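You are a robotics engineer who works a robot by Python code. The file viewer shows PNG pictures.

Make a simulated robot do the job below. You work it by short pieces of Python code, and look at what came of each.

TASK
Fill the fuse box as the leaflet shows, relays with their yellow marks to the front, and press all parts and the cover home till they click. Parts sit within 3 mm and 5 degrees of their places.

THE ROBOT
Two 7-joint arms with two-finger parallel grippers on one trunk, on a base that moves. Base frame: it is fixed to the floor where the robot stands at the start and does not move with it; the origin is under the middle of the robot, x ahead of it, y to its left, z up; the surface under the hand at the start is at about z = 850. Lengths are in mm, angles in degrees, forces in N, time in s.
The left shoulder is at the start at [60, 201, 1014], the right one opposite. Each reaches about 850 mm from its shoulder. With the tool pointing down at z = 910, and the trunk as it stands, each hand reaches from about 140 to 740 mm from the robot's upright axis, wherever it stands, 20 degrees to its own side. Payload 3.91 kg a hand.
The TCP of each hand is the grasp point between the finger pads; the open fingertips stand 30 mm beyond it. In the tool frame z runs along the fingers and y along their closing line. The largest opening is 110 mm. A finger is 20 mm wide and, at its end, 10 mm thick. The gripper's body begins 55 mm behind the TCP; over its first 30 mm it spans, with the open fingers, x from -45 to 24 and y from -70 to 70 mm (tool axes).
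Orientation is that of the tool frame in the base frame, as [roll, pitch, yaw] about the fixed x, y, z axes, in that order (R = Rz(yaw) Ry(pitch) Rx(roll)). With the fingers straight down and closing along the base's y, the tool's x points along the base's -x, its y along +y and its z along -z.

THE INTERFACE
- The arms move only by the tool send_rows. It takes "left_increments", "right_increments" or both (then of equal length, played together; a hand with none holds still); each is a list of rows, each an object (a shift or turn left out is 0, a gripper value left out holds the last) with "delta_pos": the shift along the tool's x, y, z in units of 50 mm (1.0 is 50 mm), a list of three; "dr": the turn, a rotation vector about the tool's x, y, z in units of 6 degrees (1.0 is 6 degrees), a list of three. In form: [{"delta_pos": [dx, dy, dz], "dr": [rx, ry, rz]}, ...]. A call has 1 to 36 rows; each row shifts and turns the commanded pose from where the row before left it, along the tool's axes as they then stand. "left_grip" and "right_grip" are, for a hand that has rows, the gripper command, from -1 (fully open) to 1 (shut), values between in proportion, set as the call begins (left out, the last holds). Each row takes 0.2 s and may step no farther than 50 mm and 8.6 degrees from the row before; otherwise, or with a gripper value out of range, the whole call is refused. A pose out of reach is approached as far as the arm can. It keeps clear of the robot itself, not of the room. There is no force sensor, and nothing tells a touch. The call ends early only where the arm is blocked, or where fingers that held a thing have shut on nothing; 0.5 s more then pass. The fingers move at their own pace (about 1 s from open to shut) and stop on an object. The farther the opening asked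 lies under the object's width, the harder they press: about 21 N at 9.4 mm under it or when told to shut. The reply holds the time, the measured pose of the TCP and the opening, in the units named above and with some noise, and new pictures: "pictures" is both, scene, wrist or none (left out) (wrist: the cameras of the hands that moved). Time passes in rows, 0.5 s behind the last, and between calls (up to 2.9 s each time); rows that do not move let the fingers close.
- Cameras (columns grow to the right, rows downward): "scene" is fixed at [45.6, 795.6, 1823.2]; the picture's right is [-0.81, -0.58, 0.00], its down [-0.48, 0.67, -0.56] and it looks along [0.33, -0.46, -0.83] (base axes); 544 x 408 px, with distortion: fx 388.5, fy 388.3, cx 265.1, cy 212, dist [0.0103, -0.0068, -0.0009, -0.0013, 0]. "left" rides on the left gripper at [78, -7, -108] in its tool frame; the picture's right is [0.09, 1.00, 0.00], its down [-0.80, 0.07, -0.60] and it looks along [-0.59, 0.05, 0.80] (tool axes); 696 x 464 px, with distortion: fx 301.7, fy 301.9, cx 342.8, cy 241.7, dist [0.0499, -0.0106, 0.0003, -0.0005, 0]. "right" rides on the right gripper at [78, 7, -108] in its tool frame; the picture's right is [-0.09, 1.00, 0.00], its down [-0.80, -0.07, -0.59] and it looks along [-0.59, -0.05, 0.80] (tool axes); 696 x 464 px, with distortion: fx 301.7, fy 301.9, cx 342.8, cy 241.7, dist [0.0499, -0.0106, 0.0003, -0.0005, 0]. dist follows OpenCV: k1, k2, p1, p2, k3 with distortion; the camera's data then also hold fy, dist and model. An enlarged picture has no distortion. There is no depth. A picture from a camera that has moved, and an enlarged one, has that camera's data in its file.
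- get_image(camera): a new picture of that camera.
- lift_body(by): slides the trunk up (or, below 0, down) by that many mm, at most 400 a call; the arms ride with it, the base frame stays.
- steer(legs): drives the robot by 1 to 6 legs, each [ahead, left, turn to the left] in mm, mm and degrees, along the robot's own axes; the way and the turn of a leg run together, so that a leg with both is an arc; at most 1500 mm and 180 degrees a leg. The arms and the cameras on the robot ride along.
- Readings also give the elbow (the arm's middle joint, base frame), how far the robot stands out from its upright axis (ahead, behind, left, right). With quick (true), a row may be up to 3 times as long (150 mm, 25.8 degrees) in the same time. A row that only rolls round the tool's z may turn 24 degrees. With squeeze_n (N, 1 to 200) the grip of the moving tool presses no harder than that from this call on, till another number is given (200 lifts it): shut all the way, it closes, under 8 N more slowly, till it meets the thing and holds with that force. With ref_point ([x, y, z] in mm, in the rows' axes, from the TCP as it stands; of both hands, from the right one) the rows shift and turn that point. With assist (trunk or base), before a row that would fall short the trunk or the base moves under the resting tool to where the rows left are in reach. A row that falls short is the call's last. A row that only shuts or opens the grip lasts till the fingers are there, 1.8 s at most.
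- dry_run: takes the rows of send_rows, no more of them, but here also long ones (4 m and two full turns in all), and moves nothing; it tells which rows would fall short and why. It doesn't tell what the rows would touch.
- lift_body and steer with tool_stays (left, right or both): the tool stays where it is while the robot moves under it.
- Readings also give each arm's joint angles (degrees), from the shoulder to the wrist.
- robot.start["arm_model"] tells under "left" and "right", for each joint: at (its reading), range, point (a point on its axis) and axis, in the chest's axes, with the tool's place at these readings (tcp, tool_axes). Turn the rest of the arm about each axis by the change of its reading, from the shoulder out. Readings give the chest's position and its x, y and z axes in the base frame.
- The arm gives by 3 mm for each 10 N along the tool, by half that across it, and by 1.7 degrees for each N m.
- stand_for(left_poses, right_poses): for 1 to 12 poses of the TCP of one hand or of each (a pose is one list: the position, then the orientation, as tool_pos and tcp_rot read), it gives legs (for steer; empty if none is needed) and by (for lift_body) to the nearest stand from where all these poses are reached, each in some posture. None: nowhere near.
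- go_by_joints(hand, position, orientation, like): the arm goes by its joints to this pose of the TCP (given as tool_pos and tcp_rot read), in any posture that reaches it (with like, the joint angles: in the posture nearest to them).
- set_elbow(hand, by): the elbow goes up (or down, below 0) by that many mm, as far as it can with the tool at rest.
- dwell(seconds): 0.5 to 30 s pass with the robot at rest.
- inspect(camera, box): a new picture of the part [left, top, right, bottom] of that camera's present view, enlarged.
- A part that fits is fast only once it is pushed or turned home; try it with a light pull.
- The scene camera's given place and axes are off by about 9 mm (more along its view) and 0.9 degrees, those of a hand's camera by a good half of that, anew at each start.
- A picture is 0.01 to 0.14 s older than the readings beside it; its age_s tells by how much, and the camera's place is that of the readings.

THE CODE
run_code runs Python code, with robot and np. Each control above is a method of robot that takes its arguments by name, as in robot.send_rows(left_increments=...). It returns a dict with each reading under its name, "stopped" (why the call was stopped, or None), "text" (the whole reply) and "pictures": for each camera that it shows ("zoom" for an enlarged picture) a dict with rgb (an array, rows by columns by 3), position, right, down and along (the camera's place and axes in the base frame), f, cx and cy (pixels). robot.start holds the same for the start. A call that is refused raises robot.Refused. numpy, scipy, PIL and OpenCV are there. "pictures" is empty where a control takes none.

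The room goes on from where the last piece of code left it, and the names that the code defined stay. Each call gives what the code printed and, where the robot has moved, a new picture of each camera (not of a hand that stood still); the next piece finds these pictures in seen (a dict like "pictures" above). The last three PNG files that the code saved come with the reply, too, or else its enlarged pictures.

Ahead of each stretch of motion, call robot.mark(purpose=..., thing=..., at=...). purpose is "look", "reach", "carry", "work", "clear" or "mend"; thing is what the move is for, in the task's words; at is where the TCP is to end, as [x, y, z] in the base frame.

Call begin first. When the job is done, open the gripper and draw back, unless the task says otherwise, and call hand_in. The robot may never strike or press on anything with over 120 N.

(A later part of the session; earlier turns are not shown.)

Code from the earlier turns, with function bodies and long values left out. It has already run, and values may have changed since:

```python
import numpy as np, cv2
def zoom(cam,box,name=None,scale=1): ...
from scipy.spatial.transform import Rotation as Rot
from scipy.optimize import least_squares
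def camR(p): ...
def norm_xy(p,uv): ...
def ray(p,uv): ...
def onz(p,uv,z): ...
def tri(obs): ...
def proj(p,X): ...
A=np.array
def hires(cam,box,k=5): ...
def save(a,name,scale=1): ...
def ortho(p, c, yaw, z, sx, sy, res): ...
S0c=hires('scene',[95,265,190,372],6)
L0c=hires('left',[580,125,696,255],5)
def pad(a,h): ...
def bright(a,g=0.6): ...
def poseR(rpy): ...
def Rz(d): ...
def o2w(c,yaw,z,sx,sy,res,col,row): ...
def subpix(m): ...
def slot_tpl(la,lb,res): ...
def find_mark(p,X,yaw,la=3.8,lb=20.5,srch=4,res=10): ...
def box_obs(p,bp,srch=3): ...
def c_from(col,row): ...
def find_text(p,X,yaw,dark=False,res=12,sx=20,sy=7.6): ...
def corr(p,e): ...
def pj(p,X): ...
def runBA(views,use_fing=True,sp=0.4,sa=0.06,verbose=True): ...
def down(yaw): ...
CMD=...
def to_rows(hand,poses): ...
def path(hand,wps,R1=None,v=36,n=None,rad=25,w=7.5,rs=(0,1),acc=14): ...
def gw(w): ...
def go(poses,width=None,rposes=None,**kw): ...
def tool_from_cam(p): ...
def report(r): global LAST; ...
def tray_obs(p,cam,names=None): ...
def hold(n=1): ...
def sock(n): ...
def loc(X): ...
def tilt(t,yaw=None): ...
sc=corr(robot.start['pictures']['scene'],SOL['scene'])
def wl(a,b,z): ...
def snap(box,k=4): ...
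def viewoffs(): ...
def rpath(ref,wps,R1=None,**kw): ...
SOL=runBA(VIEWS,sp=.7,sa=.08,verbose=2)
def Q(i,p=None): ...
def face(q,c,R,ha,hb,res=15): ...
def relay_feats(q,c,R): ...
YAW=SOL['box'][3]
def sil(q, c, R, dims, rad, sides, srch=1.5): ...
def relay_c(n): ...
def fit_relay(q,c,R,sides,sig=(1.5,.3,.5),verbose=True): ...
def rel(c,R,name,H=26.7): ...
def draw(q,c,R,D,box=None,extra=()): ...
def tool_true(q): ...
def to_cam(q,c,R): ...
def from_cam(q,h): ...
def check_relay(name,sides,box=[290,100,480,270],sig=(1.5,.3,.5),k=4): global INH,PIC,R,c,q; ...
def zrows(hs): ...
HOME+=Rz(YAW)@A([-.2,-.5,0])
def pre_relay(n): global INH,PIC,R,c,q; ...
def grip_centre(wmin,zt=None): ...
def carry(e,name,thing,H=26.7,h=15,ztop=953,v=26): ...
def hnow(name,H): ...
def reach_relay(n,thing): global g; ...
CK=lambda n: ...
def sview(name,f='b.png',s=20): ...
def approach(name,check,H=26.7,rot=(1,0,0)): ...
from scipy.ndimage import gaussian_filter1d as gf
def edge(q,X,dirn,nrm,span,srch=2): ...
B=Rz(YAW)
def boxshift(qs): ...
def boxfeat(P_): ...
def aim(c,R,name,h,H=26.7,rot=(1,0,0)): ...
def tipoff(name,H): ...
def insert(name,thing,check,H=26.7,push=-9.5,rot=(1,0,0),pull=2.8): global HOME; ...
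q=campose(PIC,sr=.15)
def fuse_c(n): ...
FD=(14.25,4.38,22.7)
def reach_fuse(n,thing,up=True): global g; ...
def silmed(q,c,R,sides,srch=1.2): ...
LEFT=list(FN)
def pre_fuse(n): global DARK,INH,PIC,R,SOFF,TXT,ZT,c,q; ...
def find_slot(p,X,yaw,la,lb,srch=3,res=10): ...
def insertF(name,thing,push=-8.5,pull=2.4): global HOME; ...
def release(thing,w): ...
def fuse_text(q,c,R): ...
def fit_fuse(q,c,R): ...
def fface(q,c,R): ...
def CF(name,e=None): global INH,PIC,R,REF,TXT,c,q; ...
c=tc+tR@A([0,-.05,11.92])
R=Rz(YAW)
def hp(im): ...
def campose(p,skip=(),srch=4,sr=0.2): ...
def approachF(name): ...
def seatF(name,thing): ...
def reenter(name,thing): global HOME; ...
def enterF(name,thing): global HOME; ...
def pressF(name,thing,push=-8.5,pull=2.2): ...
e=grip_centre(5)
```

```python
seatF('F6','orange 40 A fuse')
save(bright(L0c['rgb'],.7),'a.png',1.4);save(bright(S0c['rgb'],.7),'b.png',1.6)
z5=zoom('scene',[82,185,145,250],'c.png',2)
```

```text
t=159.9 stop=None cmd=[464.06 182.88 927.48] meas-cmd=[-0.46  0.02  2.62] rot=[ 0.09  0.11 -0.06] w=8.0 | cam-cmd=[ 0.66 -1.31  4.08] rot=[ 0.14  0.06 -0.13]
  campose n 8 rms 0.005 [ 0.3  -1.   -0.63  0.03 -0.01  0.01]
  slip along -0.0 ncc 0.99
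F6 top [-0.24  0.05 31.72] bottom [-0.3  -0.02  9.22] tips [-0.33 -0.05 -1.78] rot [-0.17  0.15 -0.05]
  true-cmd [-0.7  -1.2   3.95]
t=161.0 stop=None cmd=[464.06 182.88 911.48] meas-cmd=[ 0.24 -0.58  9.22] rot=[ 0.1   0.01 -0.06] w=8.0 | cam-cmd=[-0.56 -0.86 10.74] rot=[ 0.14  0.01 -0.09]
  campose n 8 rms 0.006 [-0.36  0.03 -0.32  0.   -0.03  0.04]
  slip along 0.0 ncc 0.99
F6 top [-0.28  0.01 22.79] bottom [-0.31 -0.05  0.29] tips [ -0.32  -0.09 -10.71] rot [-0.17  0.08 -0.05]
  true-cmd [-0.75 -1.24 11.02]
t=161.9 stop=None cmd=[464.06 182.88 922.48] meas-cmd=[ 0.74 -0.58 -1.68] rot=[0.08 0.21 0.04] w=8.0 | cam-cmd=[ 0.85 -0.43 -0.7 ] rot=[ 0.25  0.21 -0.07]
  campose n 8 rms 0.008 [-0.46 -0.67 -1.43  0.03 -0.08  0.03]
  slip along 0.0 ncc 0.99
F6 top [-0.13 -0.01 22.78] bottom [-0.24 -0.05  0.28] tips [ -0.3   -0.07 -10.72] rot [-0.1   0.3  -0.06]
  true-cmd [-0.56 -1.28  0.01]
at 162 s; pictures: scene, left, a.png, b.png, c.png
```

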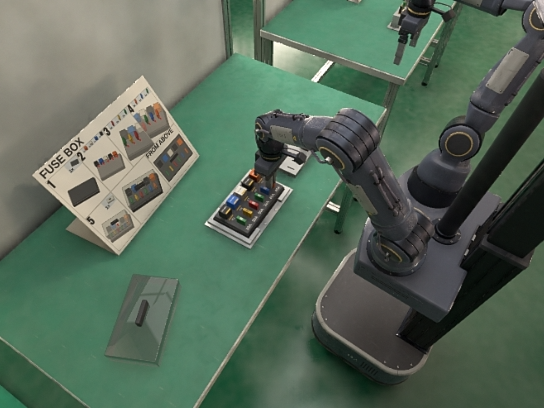

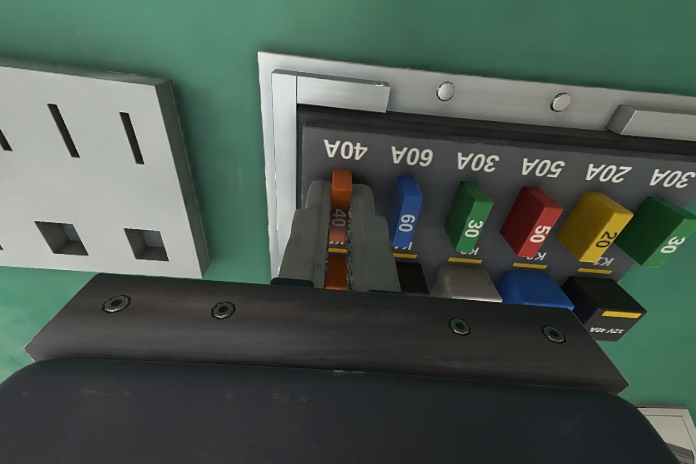

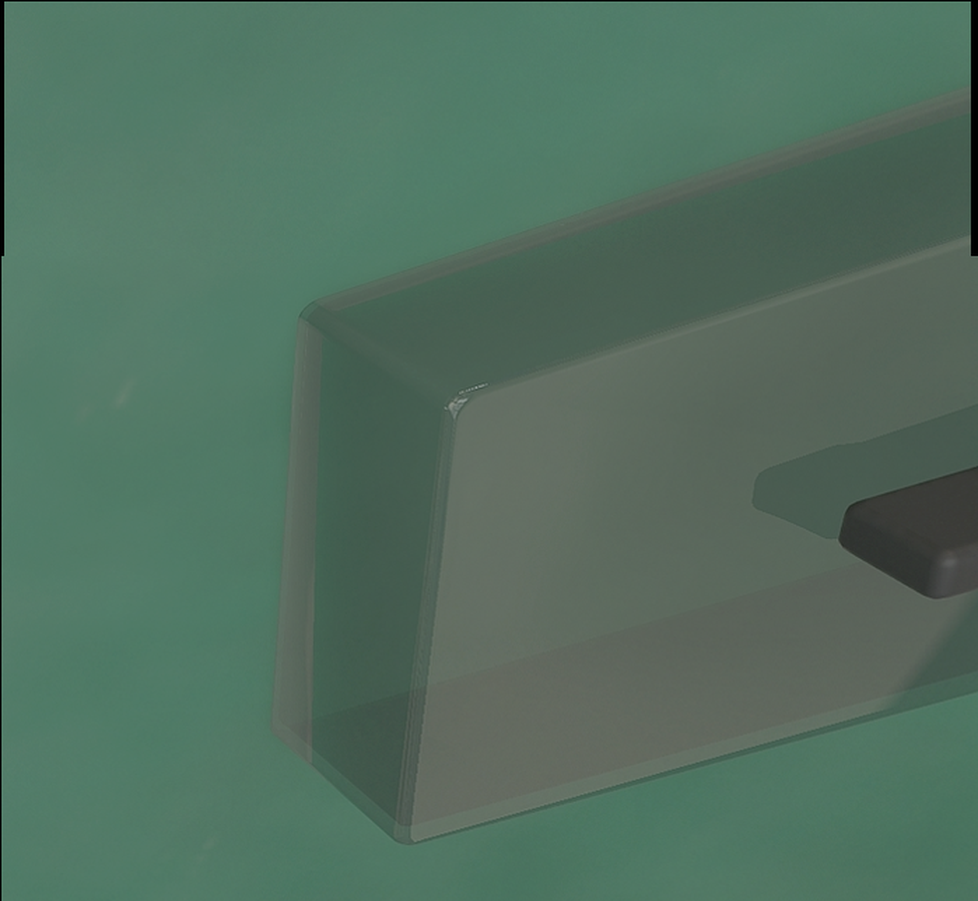

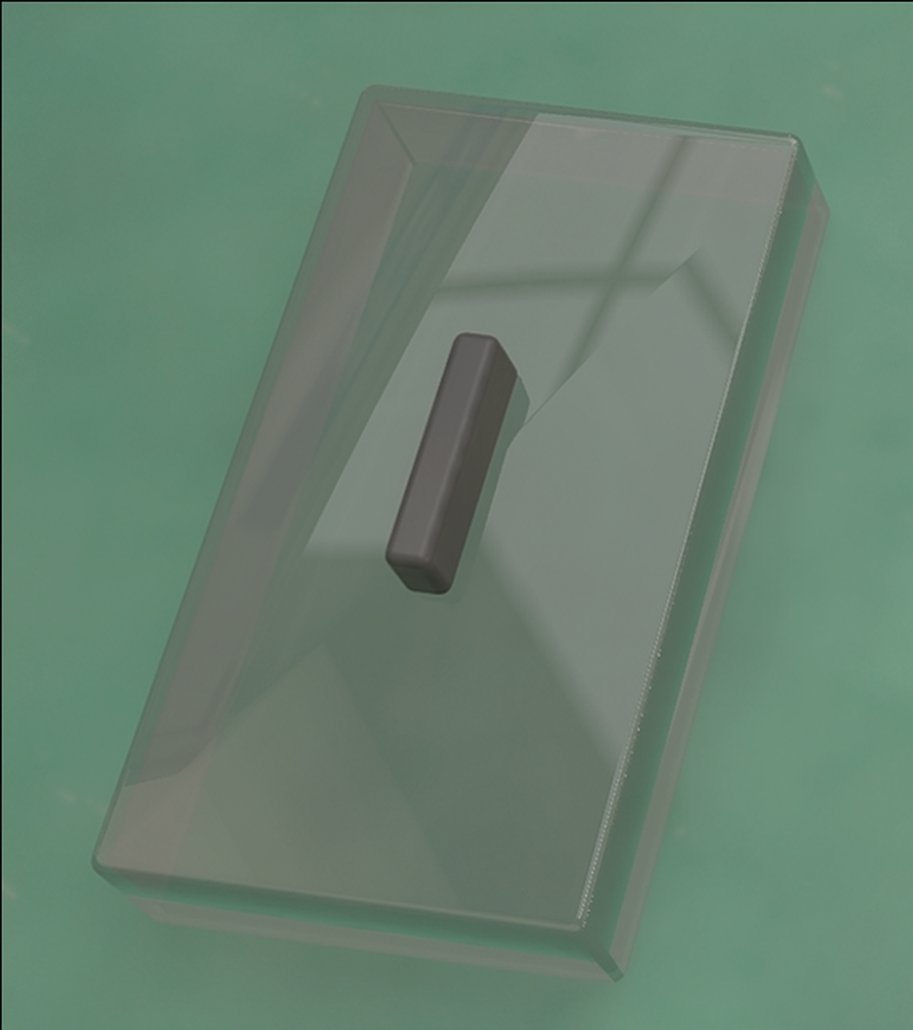

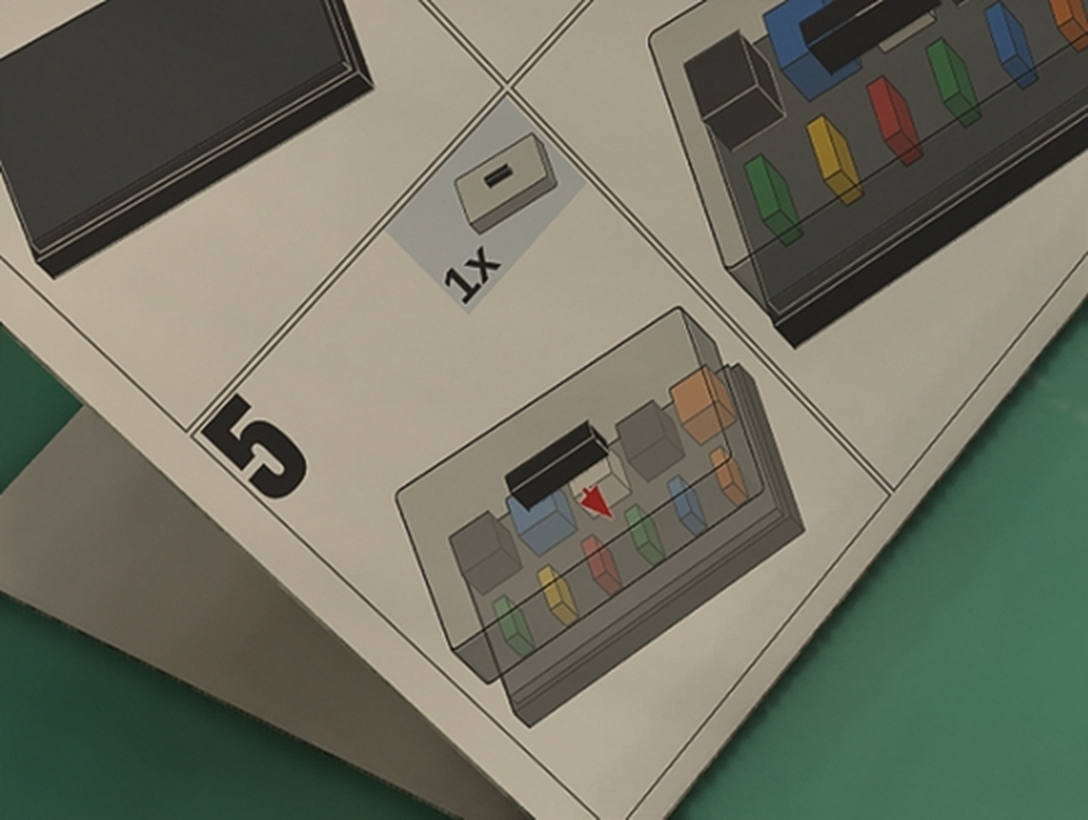

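```python
ql=Q(0,L0c);qs=Q(2,S0c)
OB=[(ql,A([302,305])/1.4,(-1,-1,0)),(ql,A([455,400])/1.4,(-1,-1,1)),(ql,A([272,735])/1.4,(1,-1,0)),(ql,A([402,846])/1.4,(1,-1,1))]+[(qs,A(u)/1.6,s_) for u,s_ in[((366,84),(1,-1,1)),((797,135),(-1,-1,1)),((831,208),(-1,-1,0)),((581,929),(-1,1,1)),((624,982),(-1,1,0)),((90,866),(1,1,1)),((156,920),(1,1,0))]]
OH=[(ql,A(u)/1.4,s_) for u,s_ in[((848,507),(-1,-1,0)),((838,545),(1,-1,0)),((932,600),(1,-1,1)),((945,560),(-1,-1,1))]]+[(qs,A(u)/1.6,s_) for u,s_ in[((457,332),(1,-1,1)),((497,337),(-1,-1,1)),((428,565),(-1,1,1)),((384,558),(1,1,1)),((518,372),(-1,-1,0)),((450,596),(-1,1,0)),((409,591),(1,1,0))]]
def res(x):
    Rc=Rz(x[3]);c_=x[:3]
    return np.concatenate([(pj(q_,c_+Rc@(A(s_)*x[4:7]))-u) for q_,u,s_ in OB]+[(pj(q_,c_+Rc@(A(s_)*x[7:10]+[x[10],x[11],x[6]]))-u) for q_,u,s_ in OH])
o=least_squares(res,[485,690,852,-20,60,103,45,6,30,20,0,0]);print(o.x,np.sqrt(np.mean(o.fun**2)));CV=o.x
ztop=CV[2]+CV[6];print(ztop,ztop+CV[9])
gc=A([CV[0],CV[1],ztop+4+30-1])
bc=wl(-31,0,0);pl=A([bc[0],bc[1],gc[2]+25])
for yw in(90,-90):
    p=CMD['left'][0];Rc=down(CV[3]+yw)
    seq=[(p+[0,0,45],down(YAW)),((p+gc)/2+[0,0,45],down((YAW+CV[3]+yw)/2)),(gc+[0,0,35],Rc),(gc,Rc),(gc+[0,0,35],Rc),(gc+[0,-60,85],Rc),(pl+[0,0,60],down(YAW+yw)),(pl-[0,0,12],down(YAW+yw))]
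    print(yw,robot.dry_run(left_increments=to_rows('left',seq))['text'])
print(LAST['trunk travel left (down, up)'],LAST['left_joint angles'])
```

```text
[475.66 694.2  851.49  28.71  59.35 102.54  46.19   5.06  28.99  22.09   0.75   0.09] 1.1720351368371604
897.6815495625082 919.7704935673672
90 left hand would fall short: row 3, 4, 5 (row 3: joint 4 at its end (1 is at the shoulder); short by 16.0 mm and 3.0 degrees; another posture of the arm reaches the last pose; with assist the robot looks for a place from which the rows are in reach)
-90 left hand would fall short: row 3, 4, 5 (row 3: joint 4 at its end (1 is at the shoulder); short by 19.0 mm and 2.0 degrees; another posture of the arm reaches the last pose; with assist the robot looks for a place from which the rows are in reach)
[-458.0, 132.0] [-6.1, 29.2, 2.6, 99.7, -25.5, 57.2, 28.1]
at 162 s; pictures: scene
```

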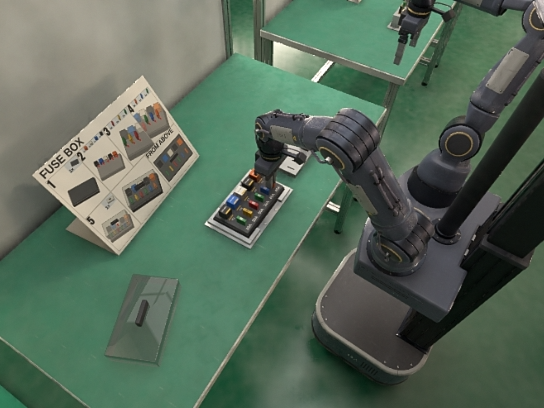

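```python
print('table edge',onz(sc,(386,110),851),onz(sc,(196,406),851),LAST['stands out'])
robot.mark(purpose='clear',thing='orange 40 A fuse',at=(HOME+[0,0,58]).tolist())
r=go(zrows([0.3,0.3,0.3,6,20,38,52,58]),width=22)
PIC=snap([270,95,640,285],4);q=campose(PIC);save(PIC,'a.png')
S3=hires('scene',[200,160,300,255],6);save(S3,'b.png',1.5)
zoom('scene',[190,170,470,405],'c.png',1.6)
q3=Q(2,S3)
for n in('K1','K2','K3','K4','K5'):
    Y=find_mark(q3,sock(n)+B@A([-10.75,0,27.2]),YAW);Y0=find_mark(q3,sock(n)+B@A([-18.2,0,0]),YAW,2.8,20.3)
    if Y is not None and Y0 is not None: print(n,B.T@(Y-Y0)-[7.45,0,27.2])
for i in range(6):
    n=f'F{i+1}';Y=find_text(q,sock(n)+[0,0,22.5],YAW,i==1);print(n,None if Y is None else B.T@(Y-sock(n)))
```

```text
table edge [ 341.7  -383.11  851.  ] [250.73 768.18 851.  ] [518.0, 287.0, 353.0, 440.0]
t=163.9 stop=None cmd=[464.06 182.88 977.98] meas-cmd=[ 0.24 -1.18  1.62] rot=[-0.   -0.    0.04] w=22.1 | cam-cmd=[ 0.04 -1.41  2.35] rot=[-0.19 -0.05 -0.03]
  campose n 12 rms 0.005 [-0.14 -0.23 -0.35  0.01 -0.06  0.14]
K1 [0.16 0.2  0.  ]
K2 [0.3  0.07 0.  ]
K3 [0.14 0.17 0.  ]
K4 [0.05 0.3  0.  ]
K5 [0.18 0.23 0.  ]
F1 [ 0.06 -0.46 22.5 ]
F2 [-0.02 -0.43 22.5 ]
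F3 [-0.24 -0.28 22.5 ]
F4 [-0.02 -0.15 22.5 ]
F5 [-0.36 -0.15 22.5 ]
F6 [ 0.23  0.06 22.5 ]
at 164 s; pictures: scene, left, a.png, b.png, c.png
```

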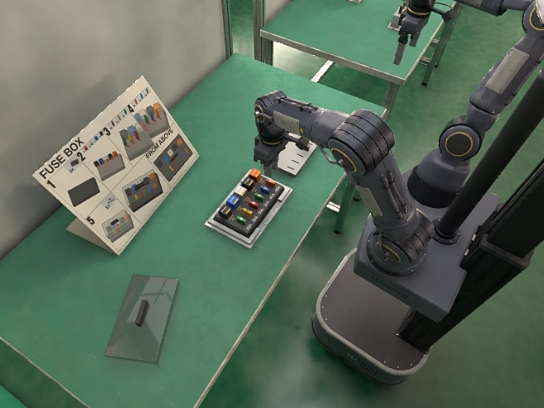

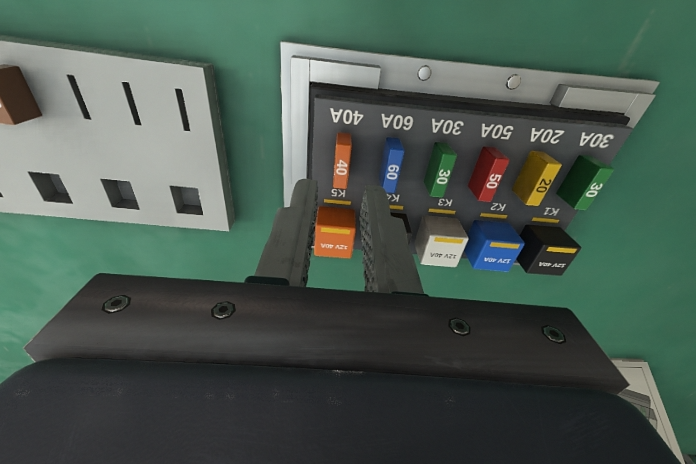

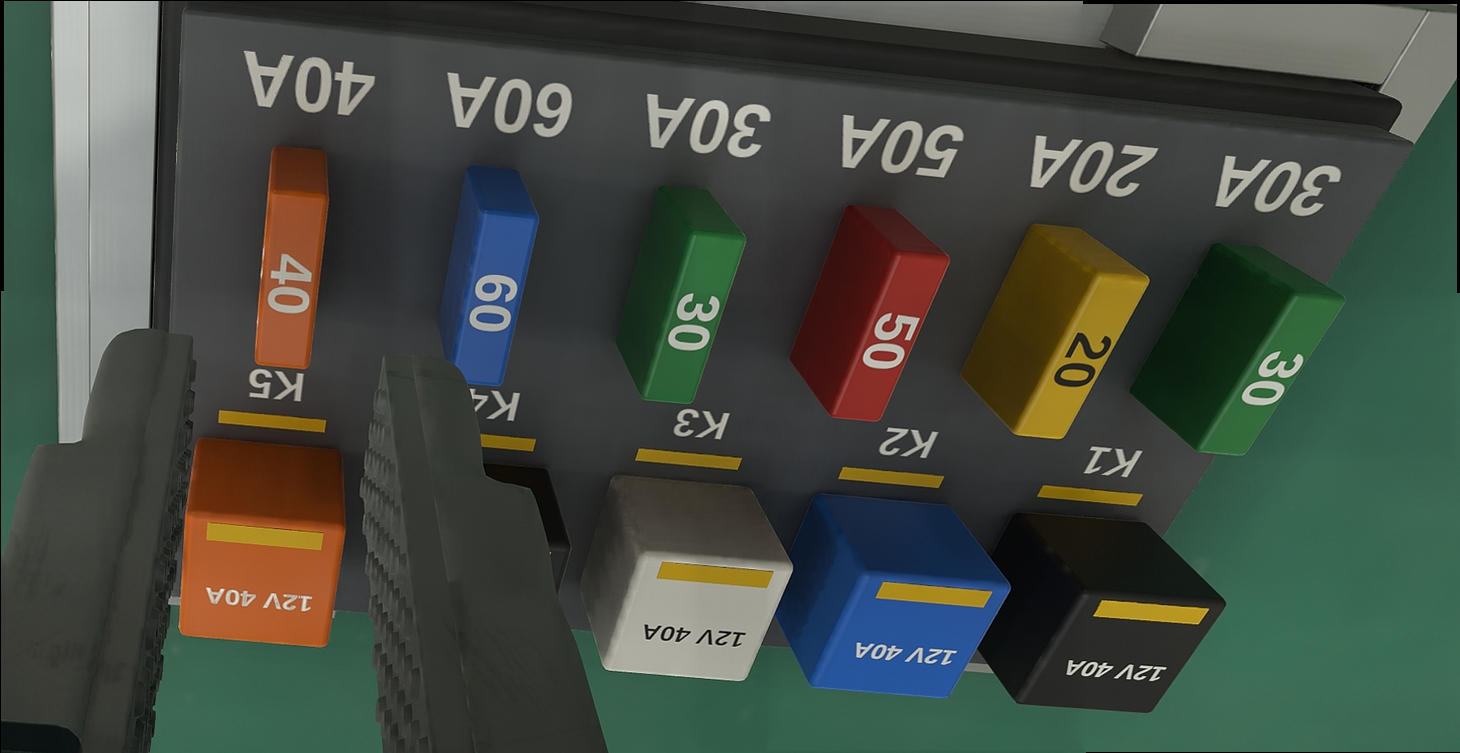

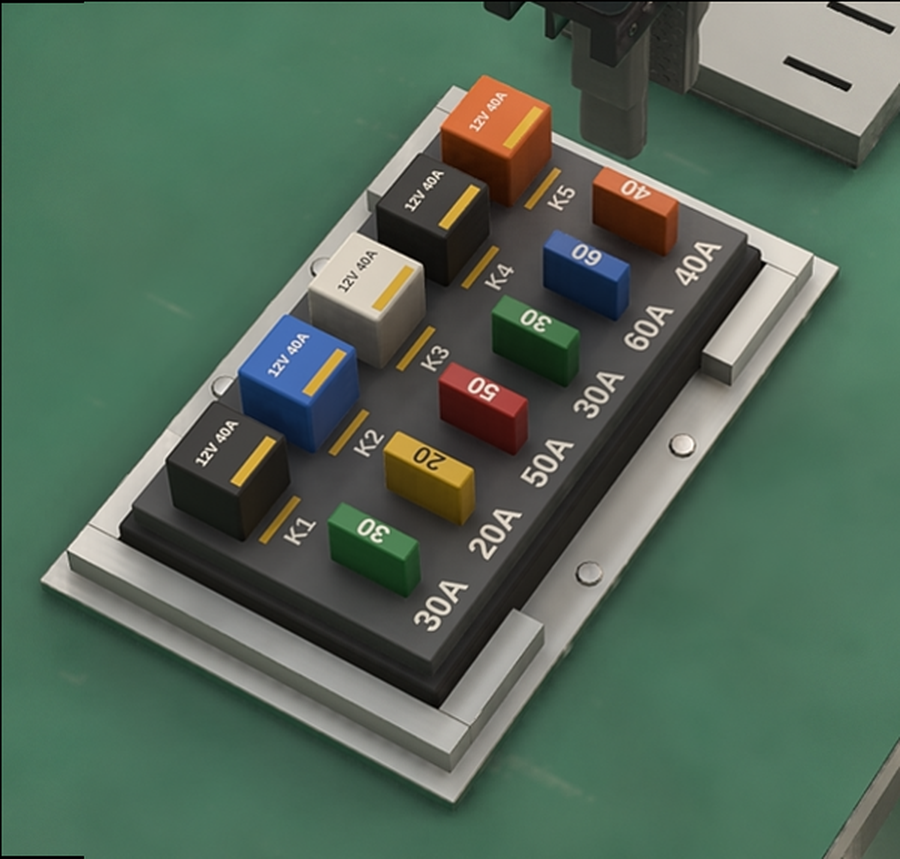

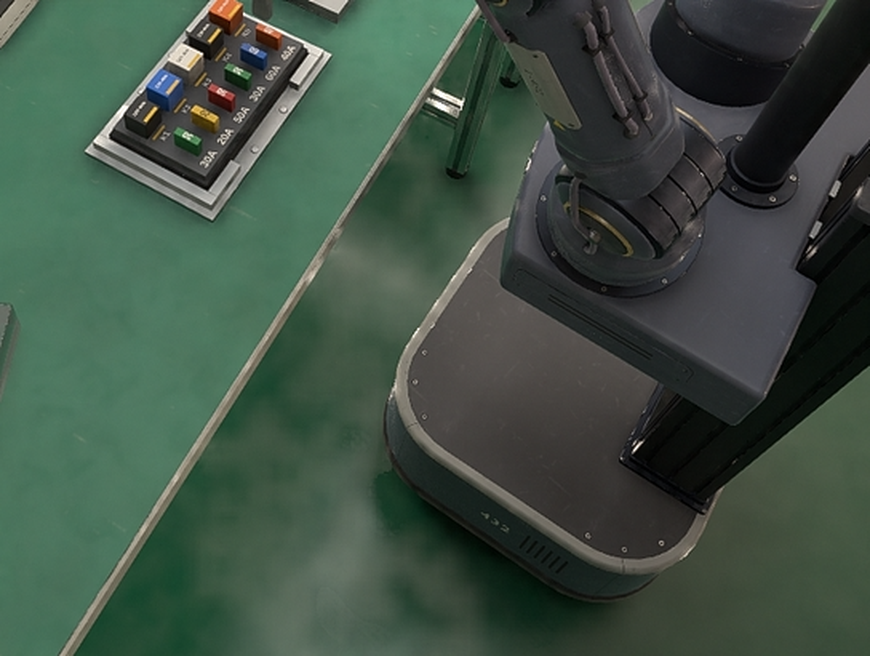

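```python
OFF=A([0,-0.8,1.3]);gc=A([CV[0],CV[1],898+4.5+30])-OFF
robot.mark(purpose='reach',thing='cover',at=gc.tolist())
r=robot.steer(legs=[[0,140,0]]);print(r['text']);assert not r['stopped']
pc=robot.get_image(camera='left')['pictures']['left'];tc,tR=tool_from_cam(pc)
yw=(r['left_tcp_rot'][2]%360)-180
CMD['left']=[A([*((tc-OFF+A(r['left_tool_pos']))/2)[:2],978.]),down(yw)];print(CMD['left'][0],yw,tc)
PIC=snap([90,95,590,285],4);q=campose(PIC,srch=6);print(tool_true(q)[0])
pp=path('left',[[gc[0],gc[1],978],gc+[0,0,30]],down(CV[3]+90),v=34,acc=8,rad=[10],rs=(0,.93),w=8.3);print(len(pp))
t=robot.dry_run(left_increments=to_rows('left',pp+[(gc,pp[-1][1])]))['text'];assert 'every row' in t,t
r=go(pp,width=32);print(r['left_joint angles'])
C1=snap([170,0,520,295],3);save(bright(C1['rgb'],.8),'a.png',1.1)
```

```text
clock: 165.6
left_tool_pos: [464.7, 321.0, 978.9]
left_tcp_rot: [180.0, 0.1, -175.7]
left_width: 22.1
left_joint angles: [-7.9, 24.2, 3.8, 95.5, -23.4, 66.3, 26.6]
left_elbow: [196.0, 429.7, 1310.4]
right_tool_pos: [337.6, -230.6, 1115.0]
right_tcp_rot: [180.0, -0.1, 180.0]
right_width: 110.3
right_joint angles: [-2.1, -5.2, -11.7, 93.4, -20.8, 88.4, -9.5]
right_elbow: [32.6, -175.3, 1329.5]
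trunk travel left (down, up): [-458.0, 132.0]
robot x, y, heading: [-0.3, 139.3, -0.2]
stands out: [513.0, 287.0, 358.0, 440.0]
chest position: [1.3, 139.9, 1013.6]
chest axes: [[1.0, -0.0019, -0.0014], [0.0019, 1.0, 0.0], [0.0014, 0.0, 1.0]]
[464.63 321.67 978.  ] 4.300000000000011 [464.55 321.55 980.4 ]
  campose n 6 rms 3.788 [-12.19   0.18  13.7   -0.05  -0.47   6.46]
[474.91 310.28 969.51]
22
t=170.8 stop=None cmd=[475.66 695.   961.2 ] meas-cmd=[-1.06 -0.1   1.6 ] rot=[-0.01  0.22  0.19] w=32.0 | cam-cmd=[-2.28 -0.59  3.13] rot=[-0.03  0.07  0.23]
[21.5, 34.9, -24.1, 59.4, -1.7, 75.0, 79.3]
at 171 s; pictures: scene, right, left, a.png
```

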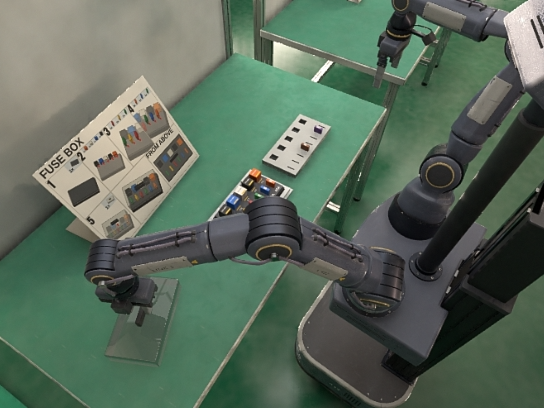

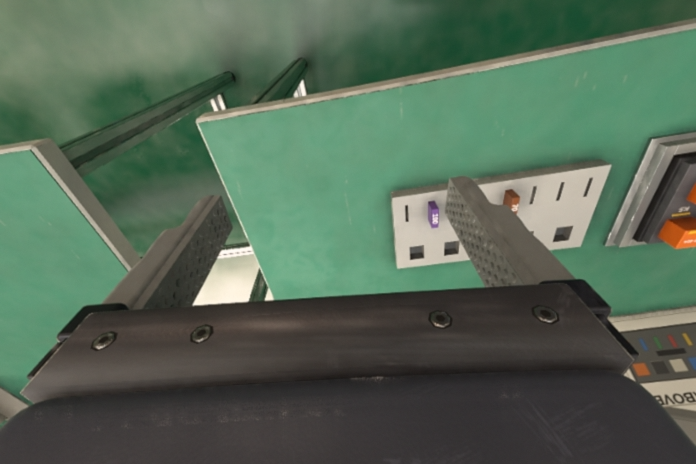

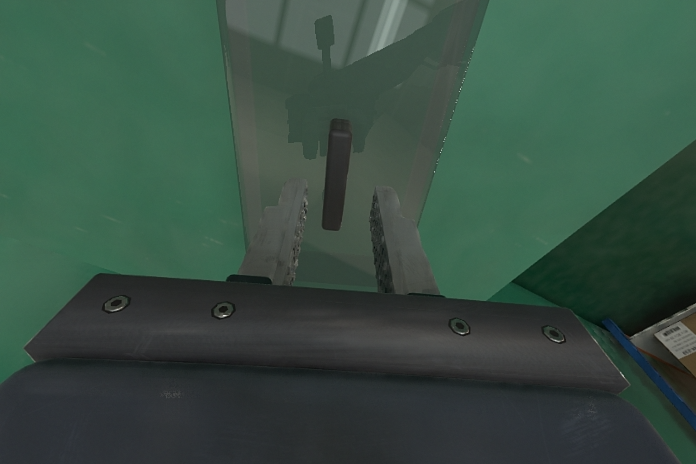

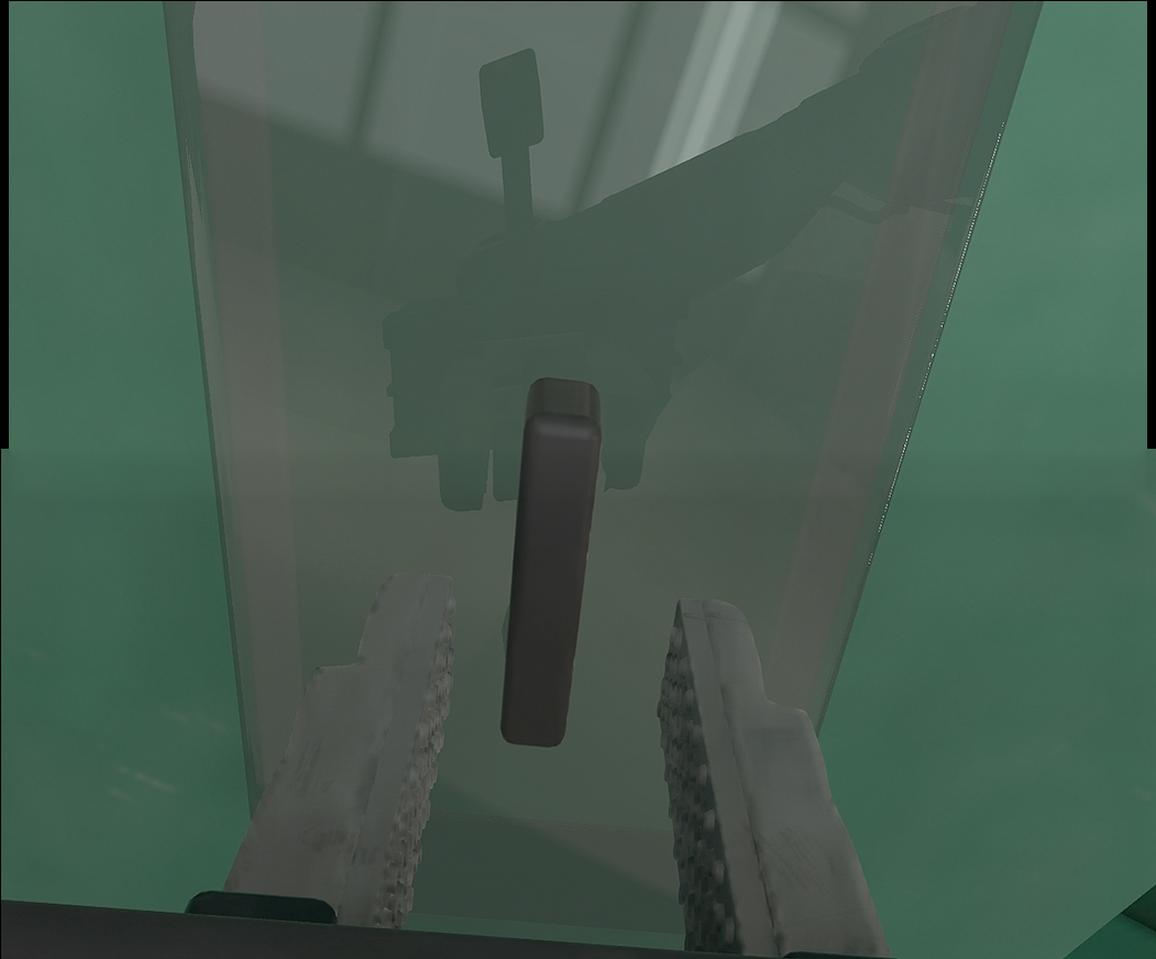

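```python
qc=corr(C1,SOL['left']);Rc=Rz(CV[3]);cc=A([CV[0],CV[1],898.0])
def eoff(q,c,R,e,dirn,rad,out,srch=2.5,span=2,sig=4):
    cam=R.T@(q['position']-c);e=A(e,float);dirn=A(dirn,float)
    nrm=np.cross(dirn,e-cam);nrm/=np.linalg.norm(nrm)
    if nrm@A(out)<0:nrm=-nrm
    s_=np.arange(-srch,srch+.01,.04);tt=np.linspace(-span,span,25)
    uv=pj(q,c+(e+(rad+s_)[:,None,None]*nrm+tt[None,:,None]*dirn)@R.T).astype(np.float32)
    pr=cv2.remap(q['rgb'].astype(np.float32),uv[...,0],uv[...,1],cv2.INTER_LINEAR).mean(1)
    gr=np.linalg.norm(gf(pr,sig,axis=0,order=1),axis=1);j=np.argmax(gr)
    return dict(e=e,dirn=dirn,rad=rad,uv=pj(q,c+R@(e+(rad+s_[j])*nrm)),s=s_[j],g=gr[j],nrm=nrm)
def cover_edges(ha=60,hb=103,rc=3,ka=6,kb=30,kh=22,rk=3,bs=(-70,-40,-10,20)):
    E=[([sg*(ha-rc),b,-rc],[0,1,0],rc,[sg,0,0]) for sg in(1,-1) for b in bs]
    E+=[([0,kb-rk,kh-rk],[1,0,0],rk,[0,1,0]),([0,-kb,0],[1,0,0],0,[0,-1,0])]
    E+=[([sg*(ka-rk),b,kh-rk],[0,1,0],rk,[sg,0,0]) for sg in(1,-1) for b in(-20,20)]
    E+=[([0,hb-rc,-rc],[1,0,0],rc,[0,1,0])]
    return E
print(A([eoff(qc,cc,Rc,*E)['s'] for E in cover_edges()]))
# scene view
Es=[([57,b,-3],[0,1,0],3,[1,0,0]) for b in(-80,0,80)]+[([-60,b,-46.5],[0,1,0],0,[-1,0,0]) for b in(-80,0,80)]+[([a,-100,-3],[1,0,0],3,[0,-1,0]) for a in(-40,40)]+[([a,103,-46.5],[1,0,0],0,[0,1,0]) for a in(-40,40)]+[([3,0,19],[0,1,0],3,[1,0,0]),([-6,0,0],[0,1,0],0,[-1,0,0]),([0,-27,19],[1,0,0],3,[0,-1,0]),([0,30,0],[1,0,0],0,[0,1,0])]
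print(A([eoff(qs,cc,Rc,*E,span=2 if i>9 else 10,sig=7)['s'] for i,E in enumerate(Es)]))
tc,tR=tool_true(qc);print(tR.T@(cc-tc))
save(bright(ortho(qc,cc,CV[3],897,140,230,5),.8),'a.png')
# box step edges in box frame
for i in(0,2,7,9):
    print(i,[edge(Q(i),wl(25.5,b,SOL['box'][2]-.2),B[:,1],B[:,0],5,2) for b in(-50,0)],[edge(Q(i),wl(-87.5,b,SOL['box'][2]-.2),B[:,1],B[:,0],5,2) for b in(-40,0)],[edge(Q(i),wl(-60,b,SOL['box'][2]-.2),B[:,0],B[:,1],5,2) for b in(-99,99)])
```

```text
[ 1.02  1.1   0.26  1.14 -0.18 -0.22 -0.54 -0.26  1.54 -1.7   0.62  0.66 -0.7  -0.7   0.94]
[ 0.86  1.06  1.18 -0.02 -0.42 -0.38 -0.98  0.34  0.54  0.42  1.02  1.82  0.3  -0.62]
[ 1.3  -1.98 66.32]
0 [np.float64(0.0), np.float64(0.0)] [np.float64(-0.36), np.float64(0.32)] [np.float64(-0.88), np.float64(0.52)]
2 [np.float64(0.0), np.float64(0.08)] [np.float64(0.0), np.float64(-0.04)] [np.float64(-0.24), np.float64(0.84)]
7 [np.float64(0.52), np.float64(0.48)] [np.float64(0.16), np.float64(0.16)] [np.float64(-0.88), np.float64(-2.0)]
9 [np.float64(0.44), np.float64(0.44)] [np.float64(0.32), np.float64(0.24)] [np.float64(-2.0), np.float64(0.16)]
at 171 s; pictures: a.png
```

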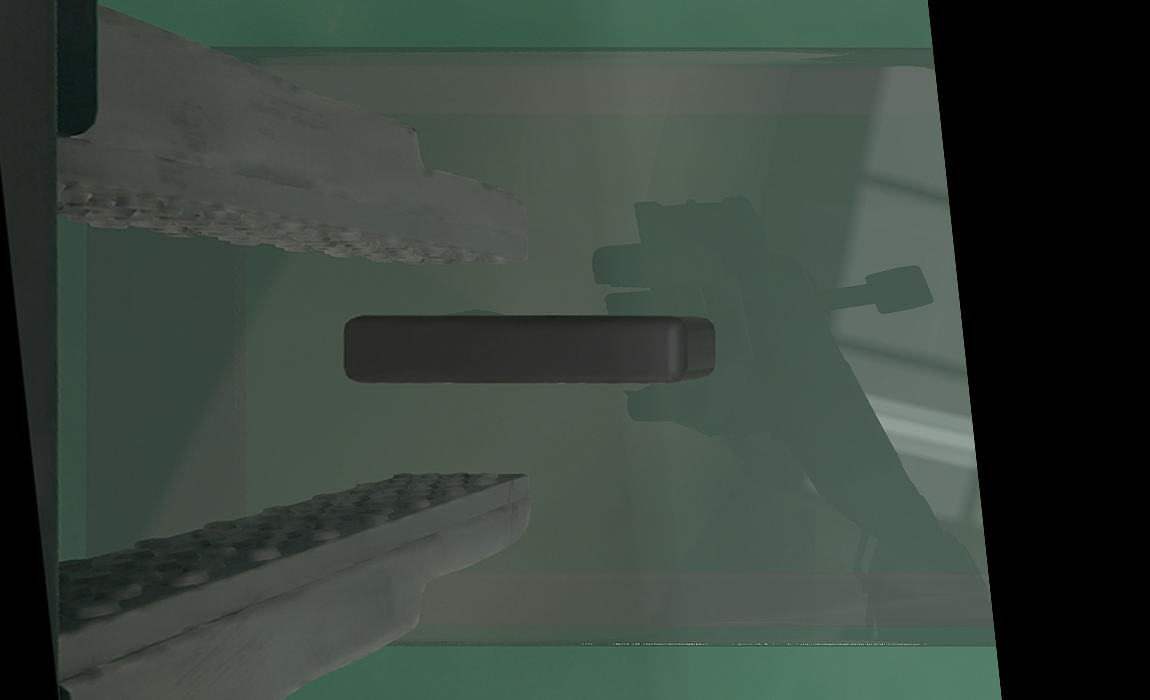

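```python
CE=lambda bs=(-65,-40,-15,5): cover_edges(60.4,103.3,3,5.97,29.8,22.6,3,bs)[:-1]
def fit_cover(q,c,R,ref=None,sig=(.5,.3,1),zt=None,bs=(-65,-40,-15,5),s0=2.5):
    R0_=R.copy();tc,tR=tool_true(q);E=CE(bs);ref=np.zeros(len(E)) if ref is None else ref
    for it in range(3):
        ob=[eoff(q,c,R,*e_,srch=s0 if it==0 else .9) for e_ in E]
        def res(x):
            Rn=R0_@Rot.from_rotvec(np.radians(x[3:])).as_matrix();r=[]
            for o_,s_ in zip(ob,ref):
                o,d=ray(q,o_['uv']);n_=np.cross(Rn@o_['dirn'],d);n_/=np.linalg.norm(n_);n_*=np.sign(n_@(Rn@o_['nrm']))
                r.append(((o-(x[:3]+Rn@o_['e']))@n_-o_['rad']-s_)/0.1)
            return np.r_[r,x[3:]/A(sig),[] if zt is None else [((tR.T@(x[:3]-tc))[2]-zt)/.7]]
        s=least_squares(res,np.r_[c,np.degrees(Rot.from_matrix(R0_.T@R).as_rotvec())],loss='cauchy' if it else 'soft_l1')
        c=s.x[:3];R=R0_@Rot.from_rotvec(np.radians(s.x[3:])).as_matrix()
    print('  cover res',s.fun[:len(E)]*.1,'in tool',tR.T@(c-tc),'rot',s.x[3:])
    return c,R,s.fun[:len(E)]*.1
c,R,rr=fit_cover(qc,cc+Rc@A([.65,1.6,-.5]),Rc,sig=(.1,.1,1))
tc,tR=tool_true(qc);p=CMD['left'][0];g=p+(c+[0,0,34]-tc)
robot.mark(purpose='reach',thing='cover',at=g.tolist())
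go(path('left',[g],v=12,acc=6))
r=go(hold(),width=0);assert 9<r['left_width']<13
C2=snap([150,0,560,290],3);q=corr(C2,SOL['left']);tc,tR=tool_true(q)
c,R,rr=fit_cover(q,tc+tR@A([0,0,34]),R,sig=(.1,.1,1));INH=to_cam(q,c,R);ECV=tR.T@(c-tc)
save(bright(C2['rgb'],.8),'a.png',.8)
```

```text
cover res [-0.02  0.    0.02  0.01 -0.29  0.05 -0.3  -0.    0.03  0.02 -0.06 -0.02 -0.03  0.  ] in tool [-0.24 -2.7  66.2 ] rot [ 0.01 -0.03 -0.03]
t=172.2 stop=None cmd=[477.82 696.49 929.  ] meas-cmd=[-2.32 -0.59  2.  ] rot=[-0.1   0.18  0.19] w=32.0 | cam-cmd=[-2.31 -0.53  2.2 ] rot=[-0.17  0.25  0.1 ]
t=173.2 stop=None cmd=[477.82 696.49 929.  ] meas-cmd=[-2.02  0.91  2.5 ] rot=[-0.1   0.18  0.19] w=11.6 | cam-cmd=[-2.37  0.05  3.13] rot=[-0.13  0.11  0.21]
  cover res [-0.01 -0.7   0.01  0.01 -0.28  0.05  0.02 -0.01  0.    0.   -0.02 -0.11 -0.11 -0.05] in tool [ 0.92 -0.11 34.56] rot [0.01 0.02 0.05]
at 173 s; pictures: scene, left, a.png
```

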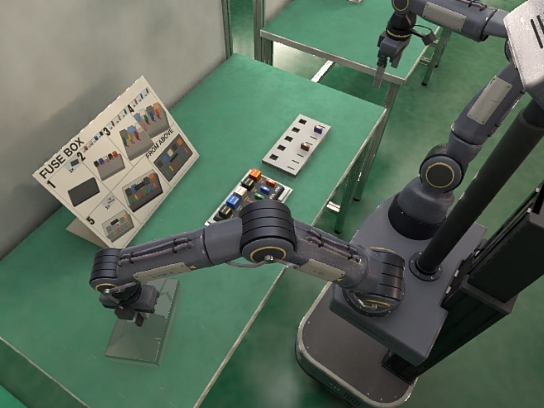

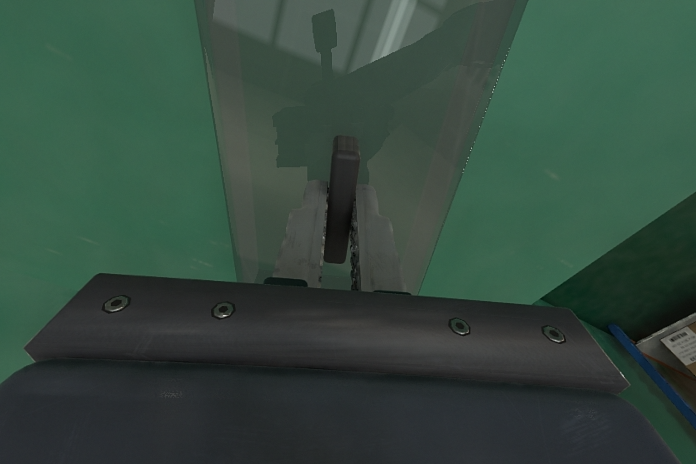

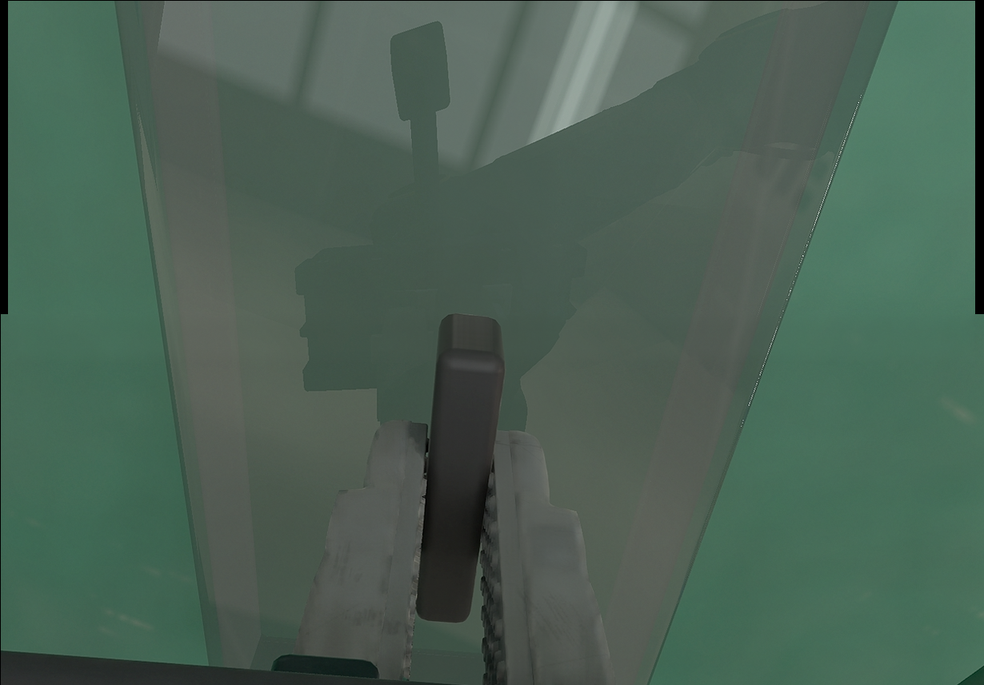

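```python
OFF=A([-1.5,-1.3,2.0]);BC=wl(-30.8,0,SOL['box'][2]);HC=46.4
yc=np.degrees(np.arctan2(R[1,0],R[0,0]));Rp=Rz(YAW-yc)@CMD['left'][1]
end=BC+[0,0,HC+6]-Rp@ECV-OFF;p=CMD['left'][0]
robot.mark(purpose='carry',thing='cover',at=(end-[0,0,16]).tolist())
pp=path('left',[[p[0],p[1],1008],[end[0],end[1],1018],end],Rp,v=26,acc=5,rad=[35,8],rs=(.1,.75));print(len(pp))
t=robot.dry_run(left_increments=to_rows('left',pp))['text'];assert 'every row' in t,t
r=go(pp);assert not r['stopped']
C3=snap([150,0,560,290],3.5);save(bright(C3['rgb'],.7),'a.png',1)
S4=hires('scene',[195,150,300,255],6);save(bright(S4['rgb'],.8),'b.png',1.6)
R4=hires('right',[590,120,696,290],5);save(R4,'c.png',1.2)
```

```text
30
t=180.4 stop=None cmd=[482.62 265.36 972.17] meas-cmd=[ 0.68 -1.76  1.23] rot=[ 0.01 -0.1   0.16] w=11.5 | cam-cmd=[ 0.22 -1.02  3.39] rot=[ 0.12 -0.01 -0.05]
at 180 s; pictures: scene, left, a.png, b.png, c.png
```

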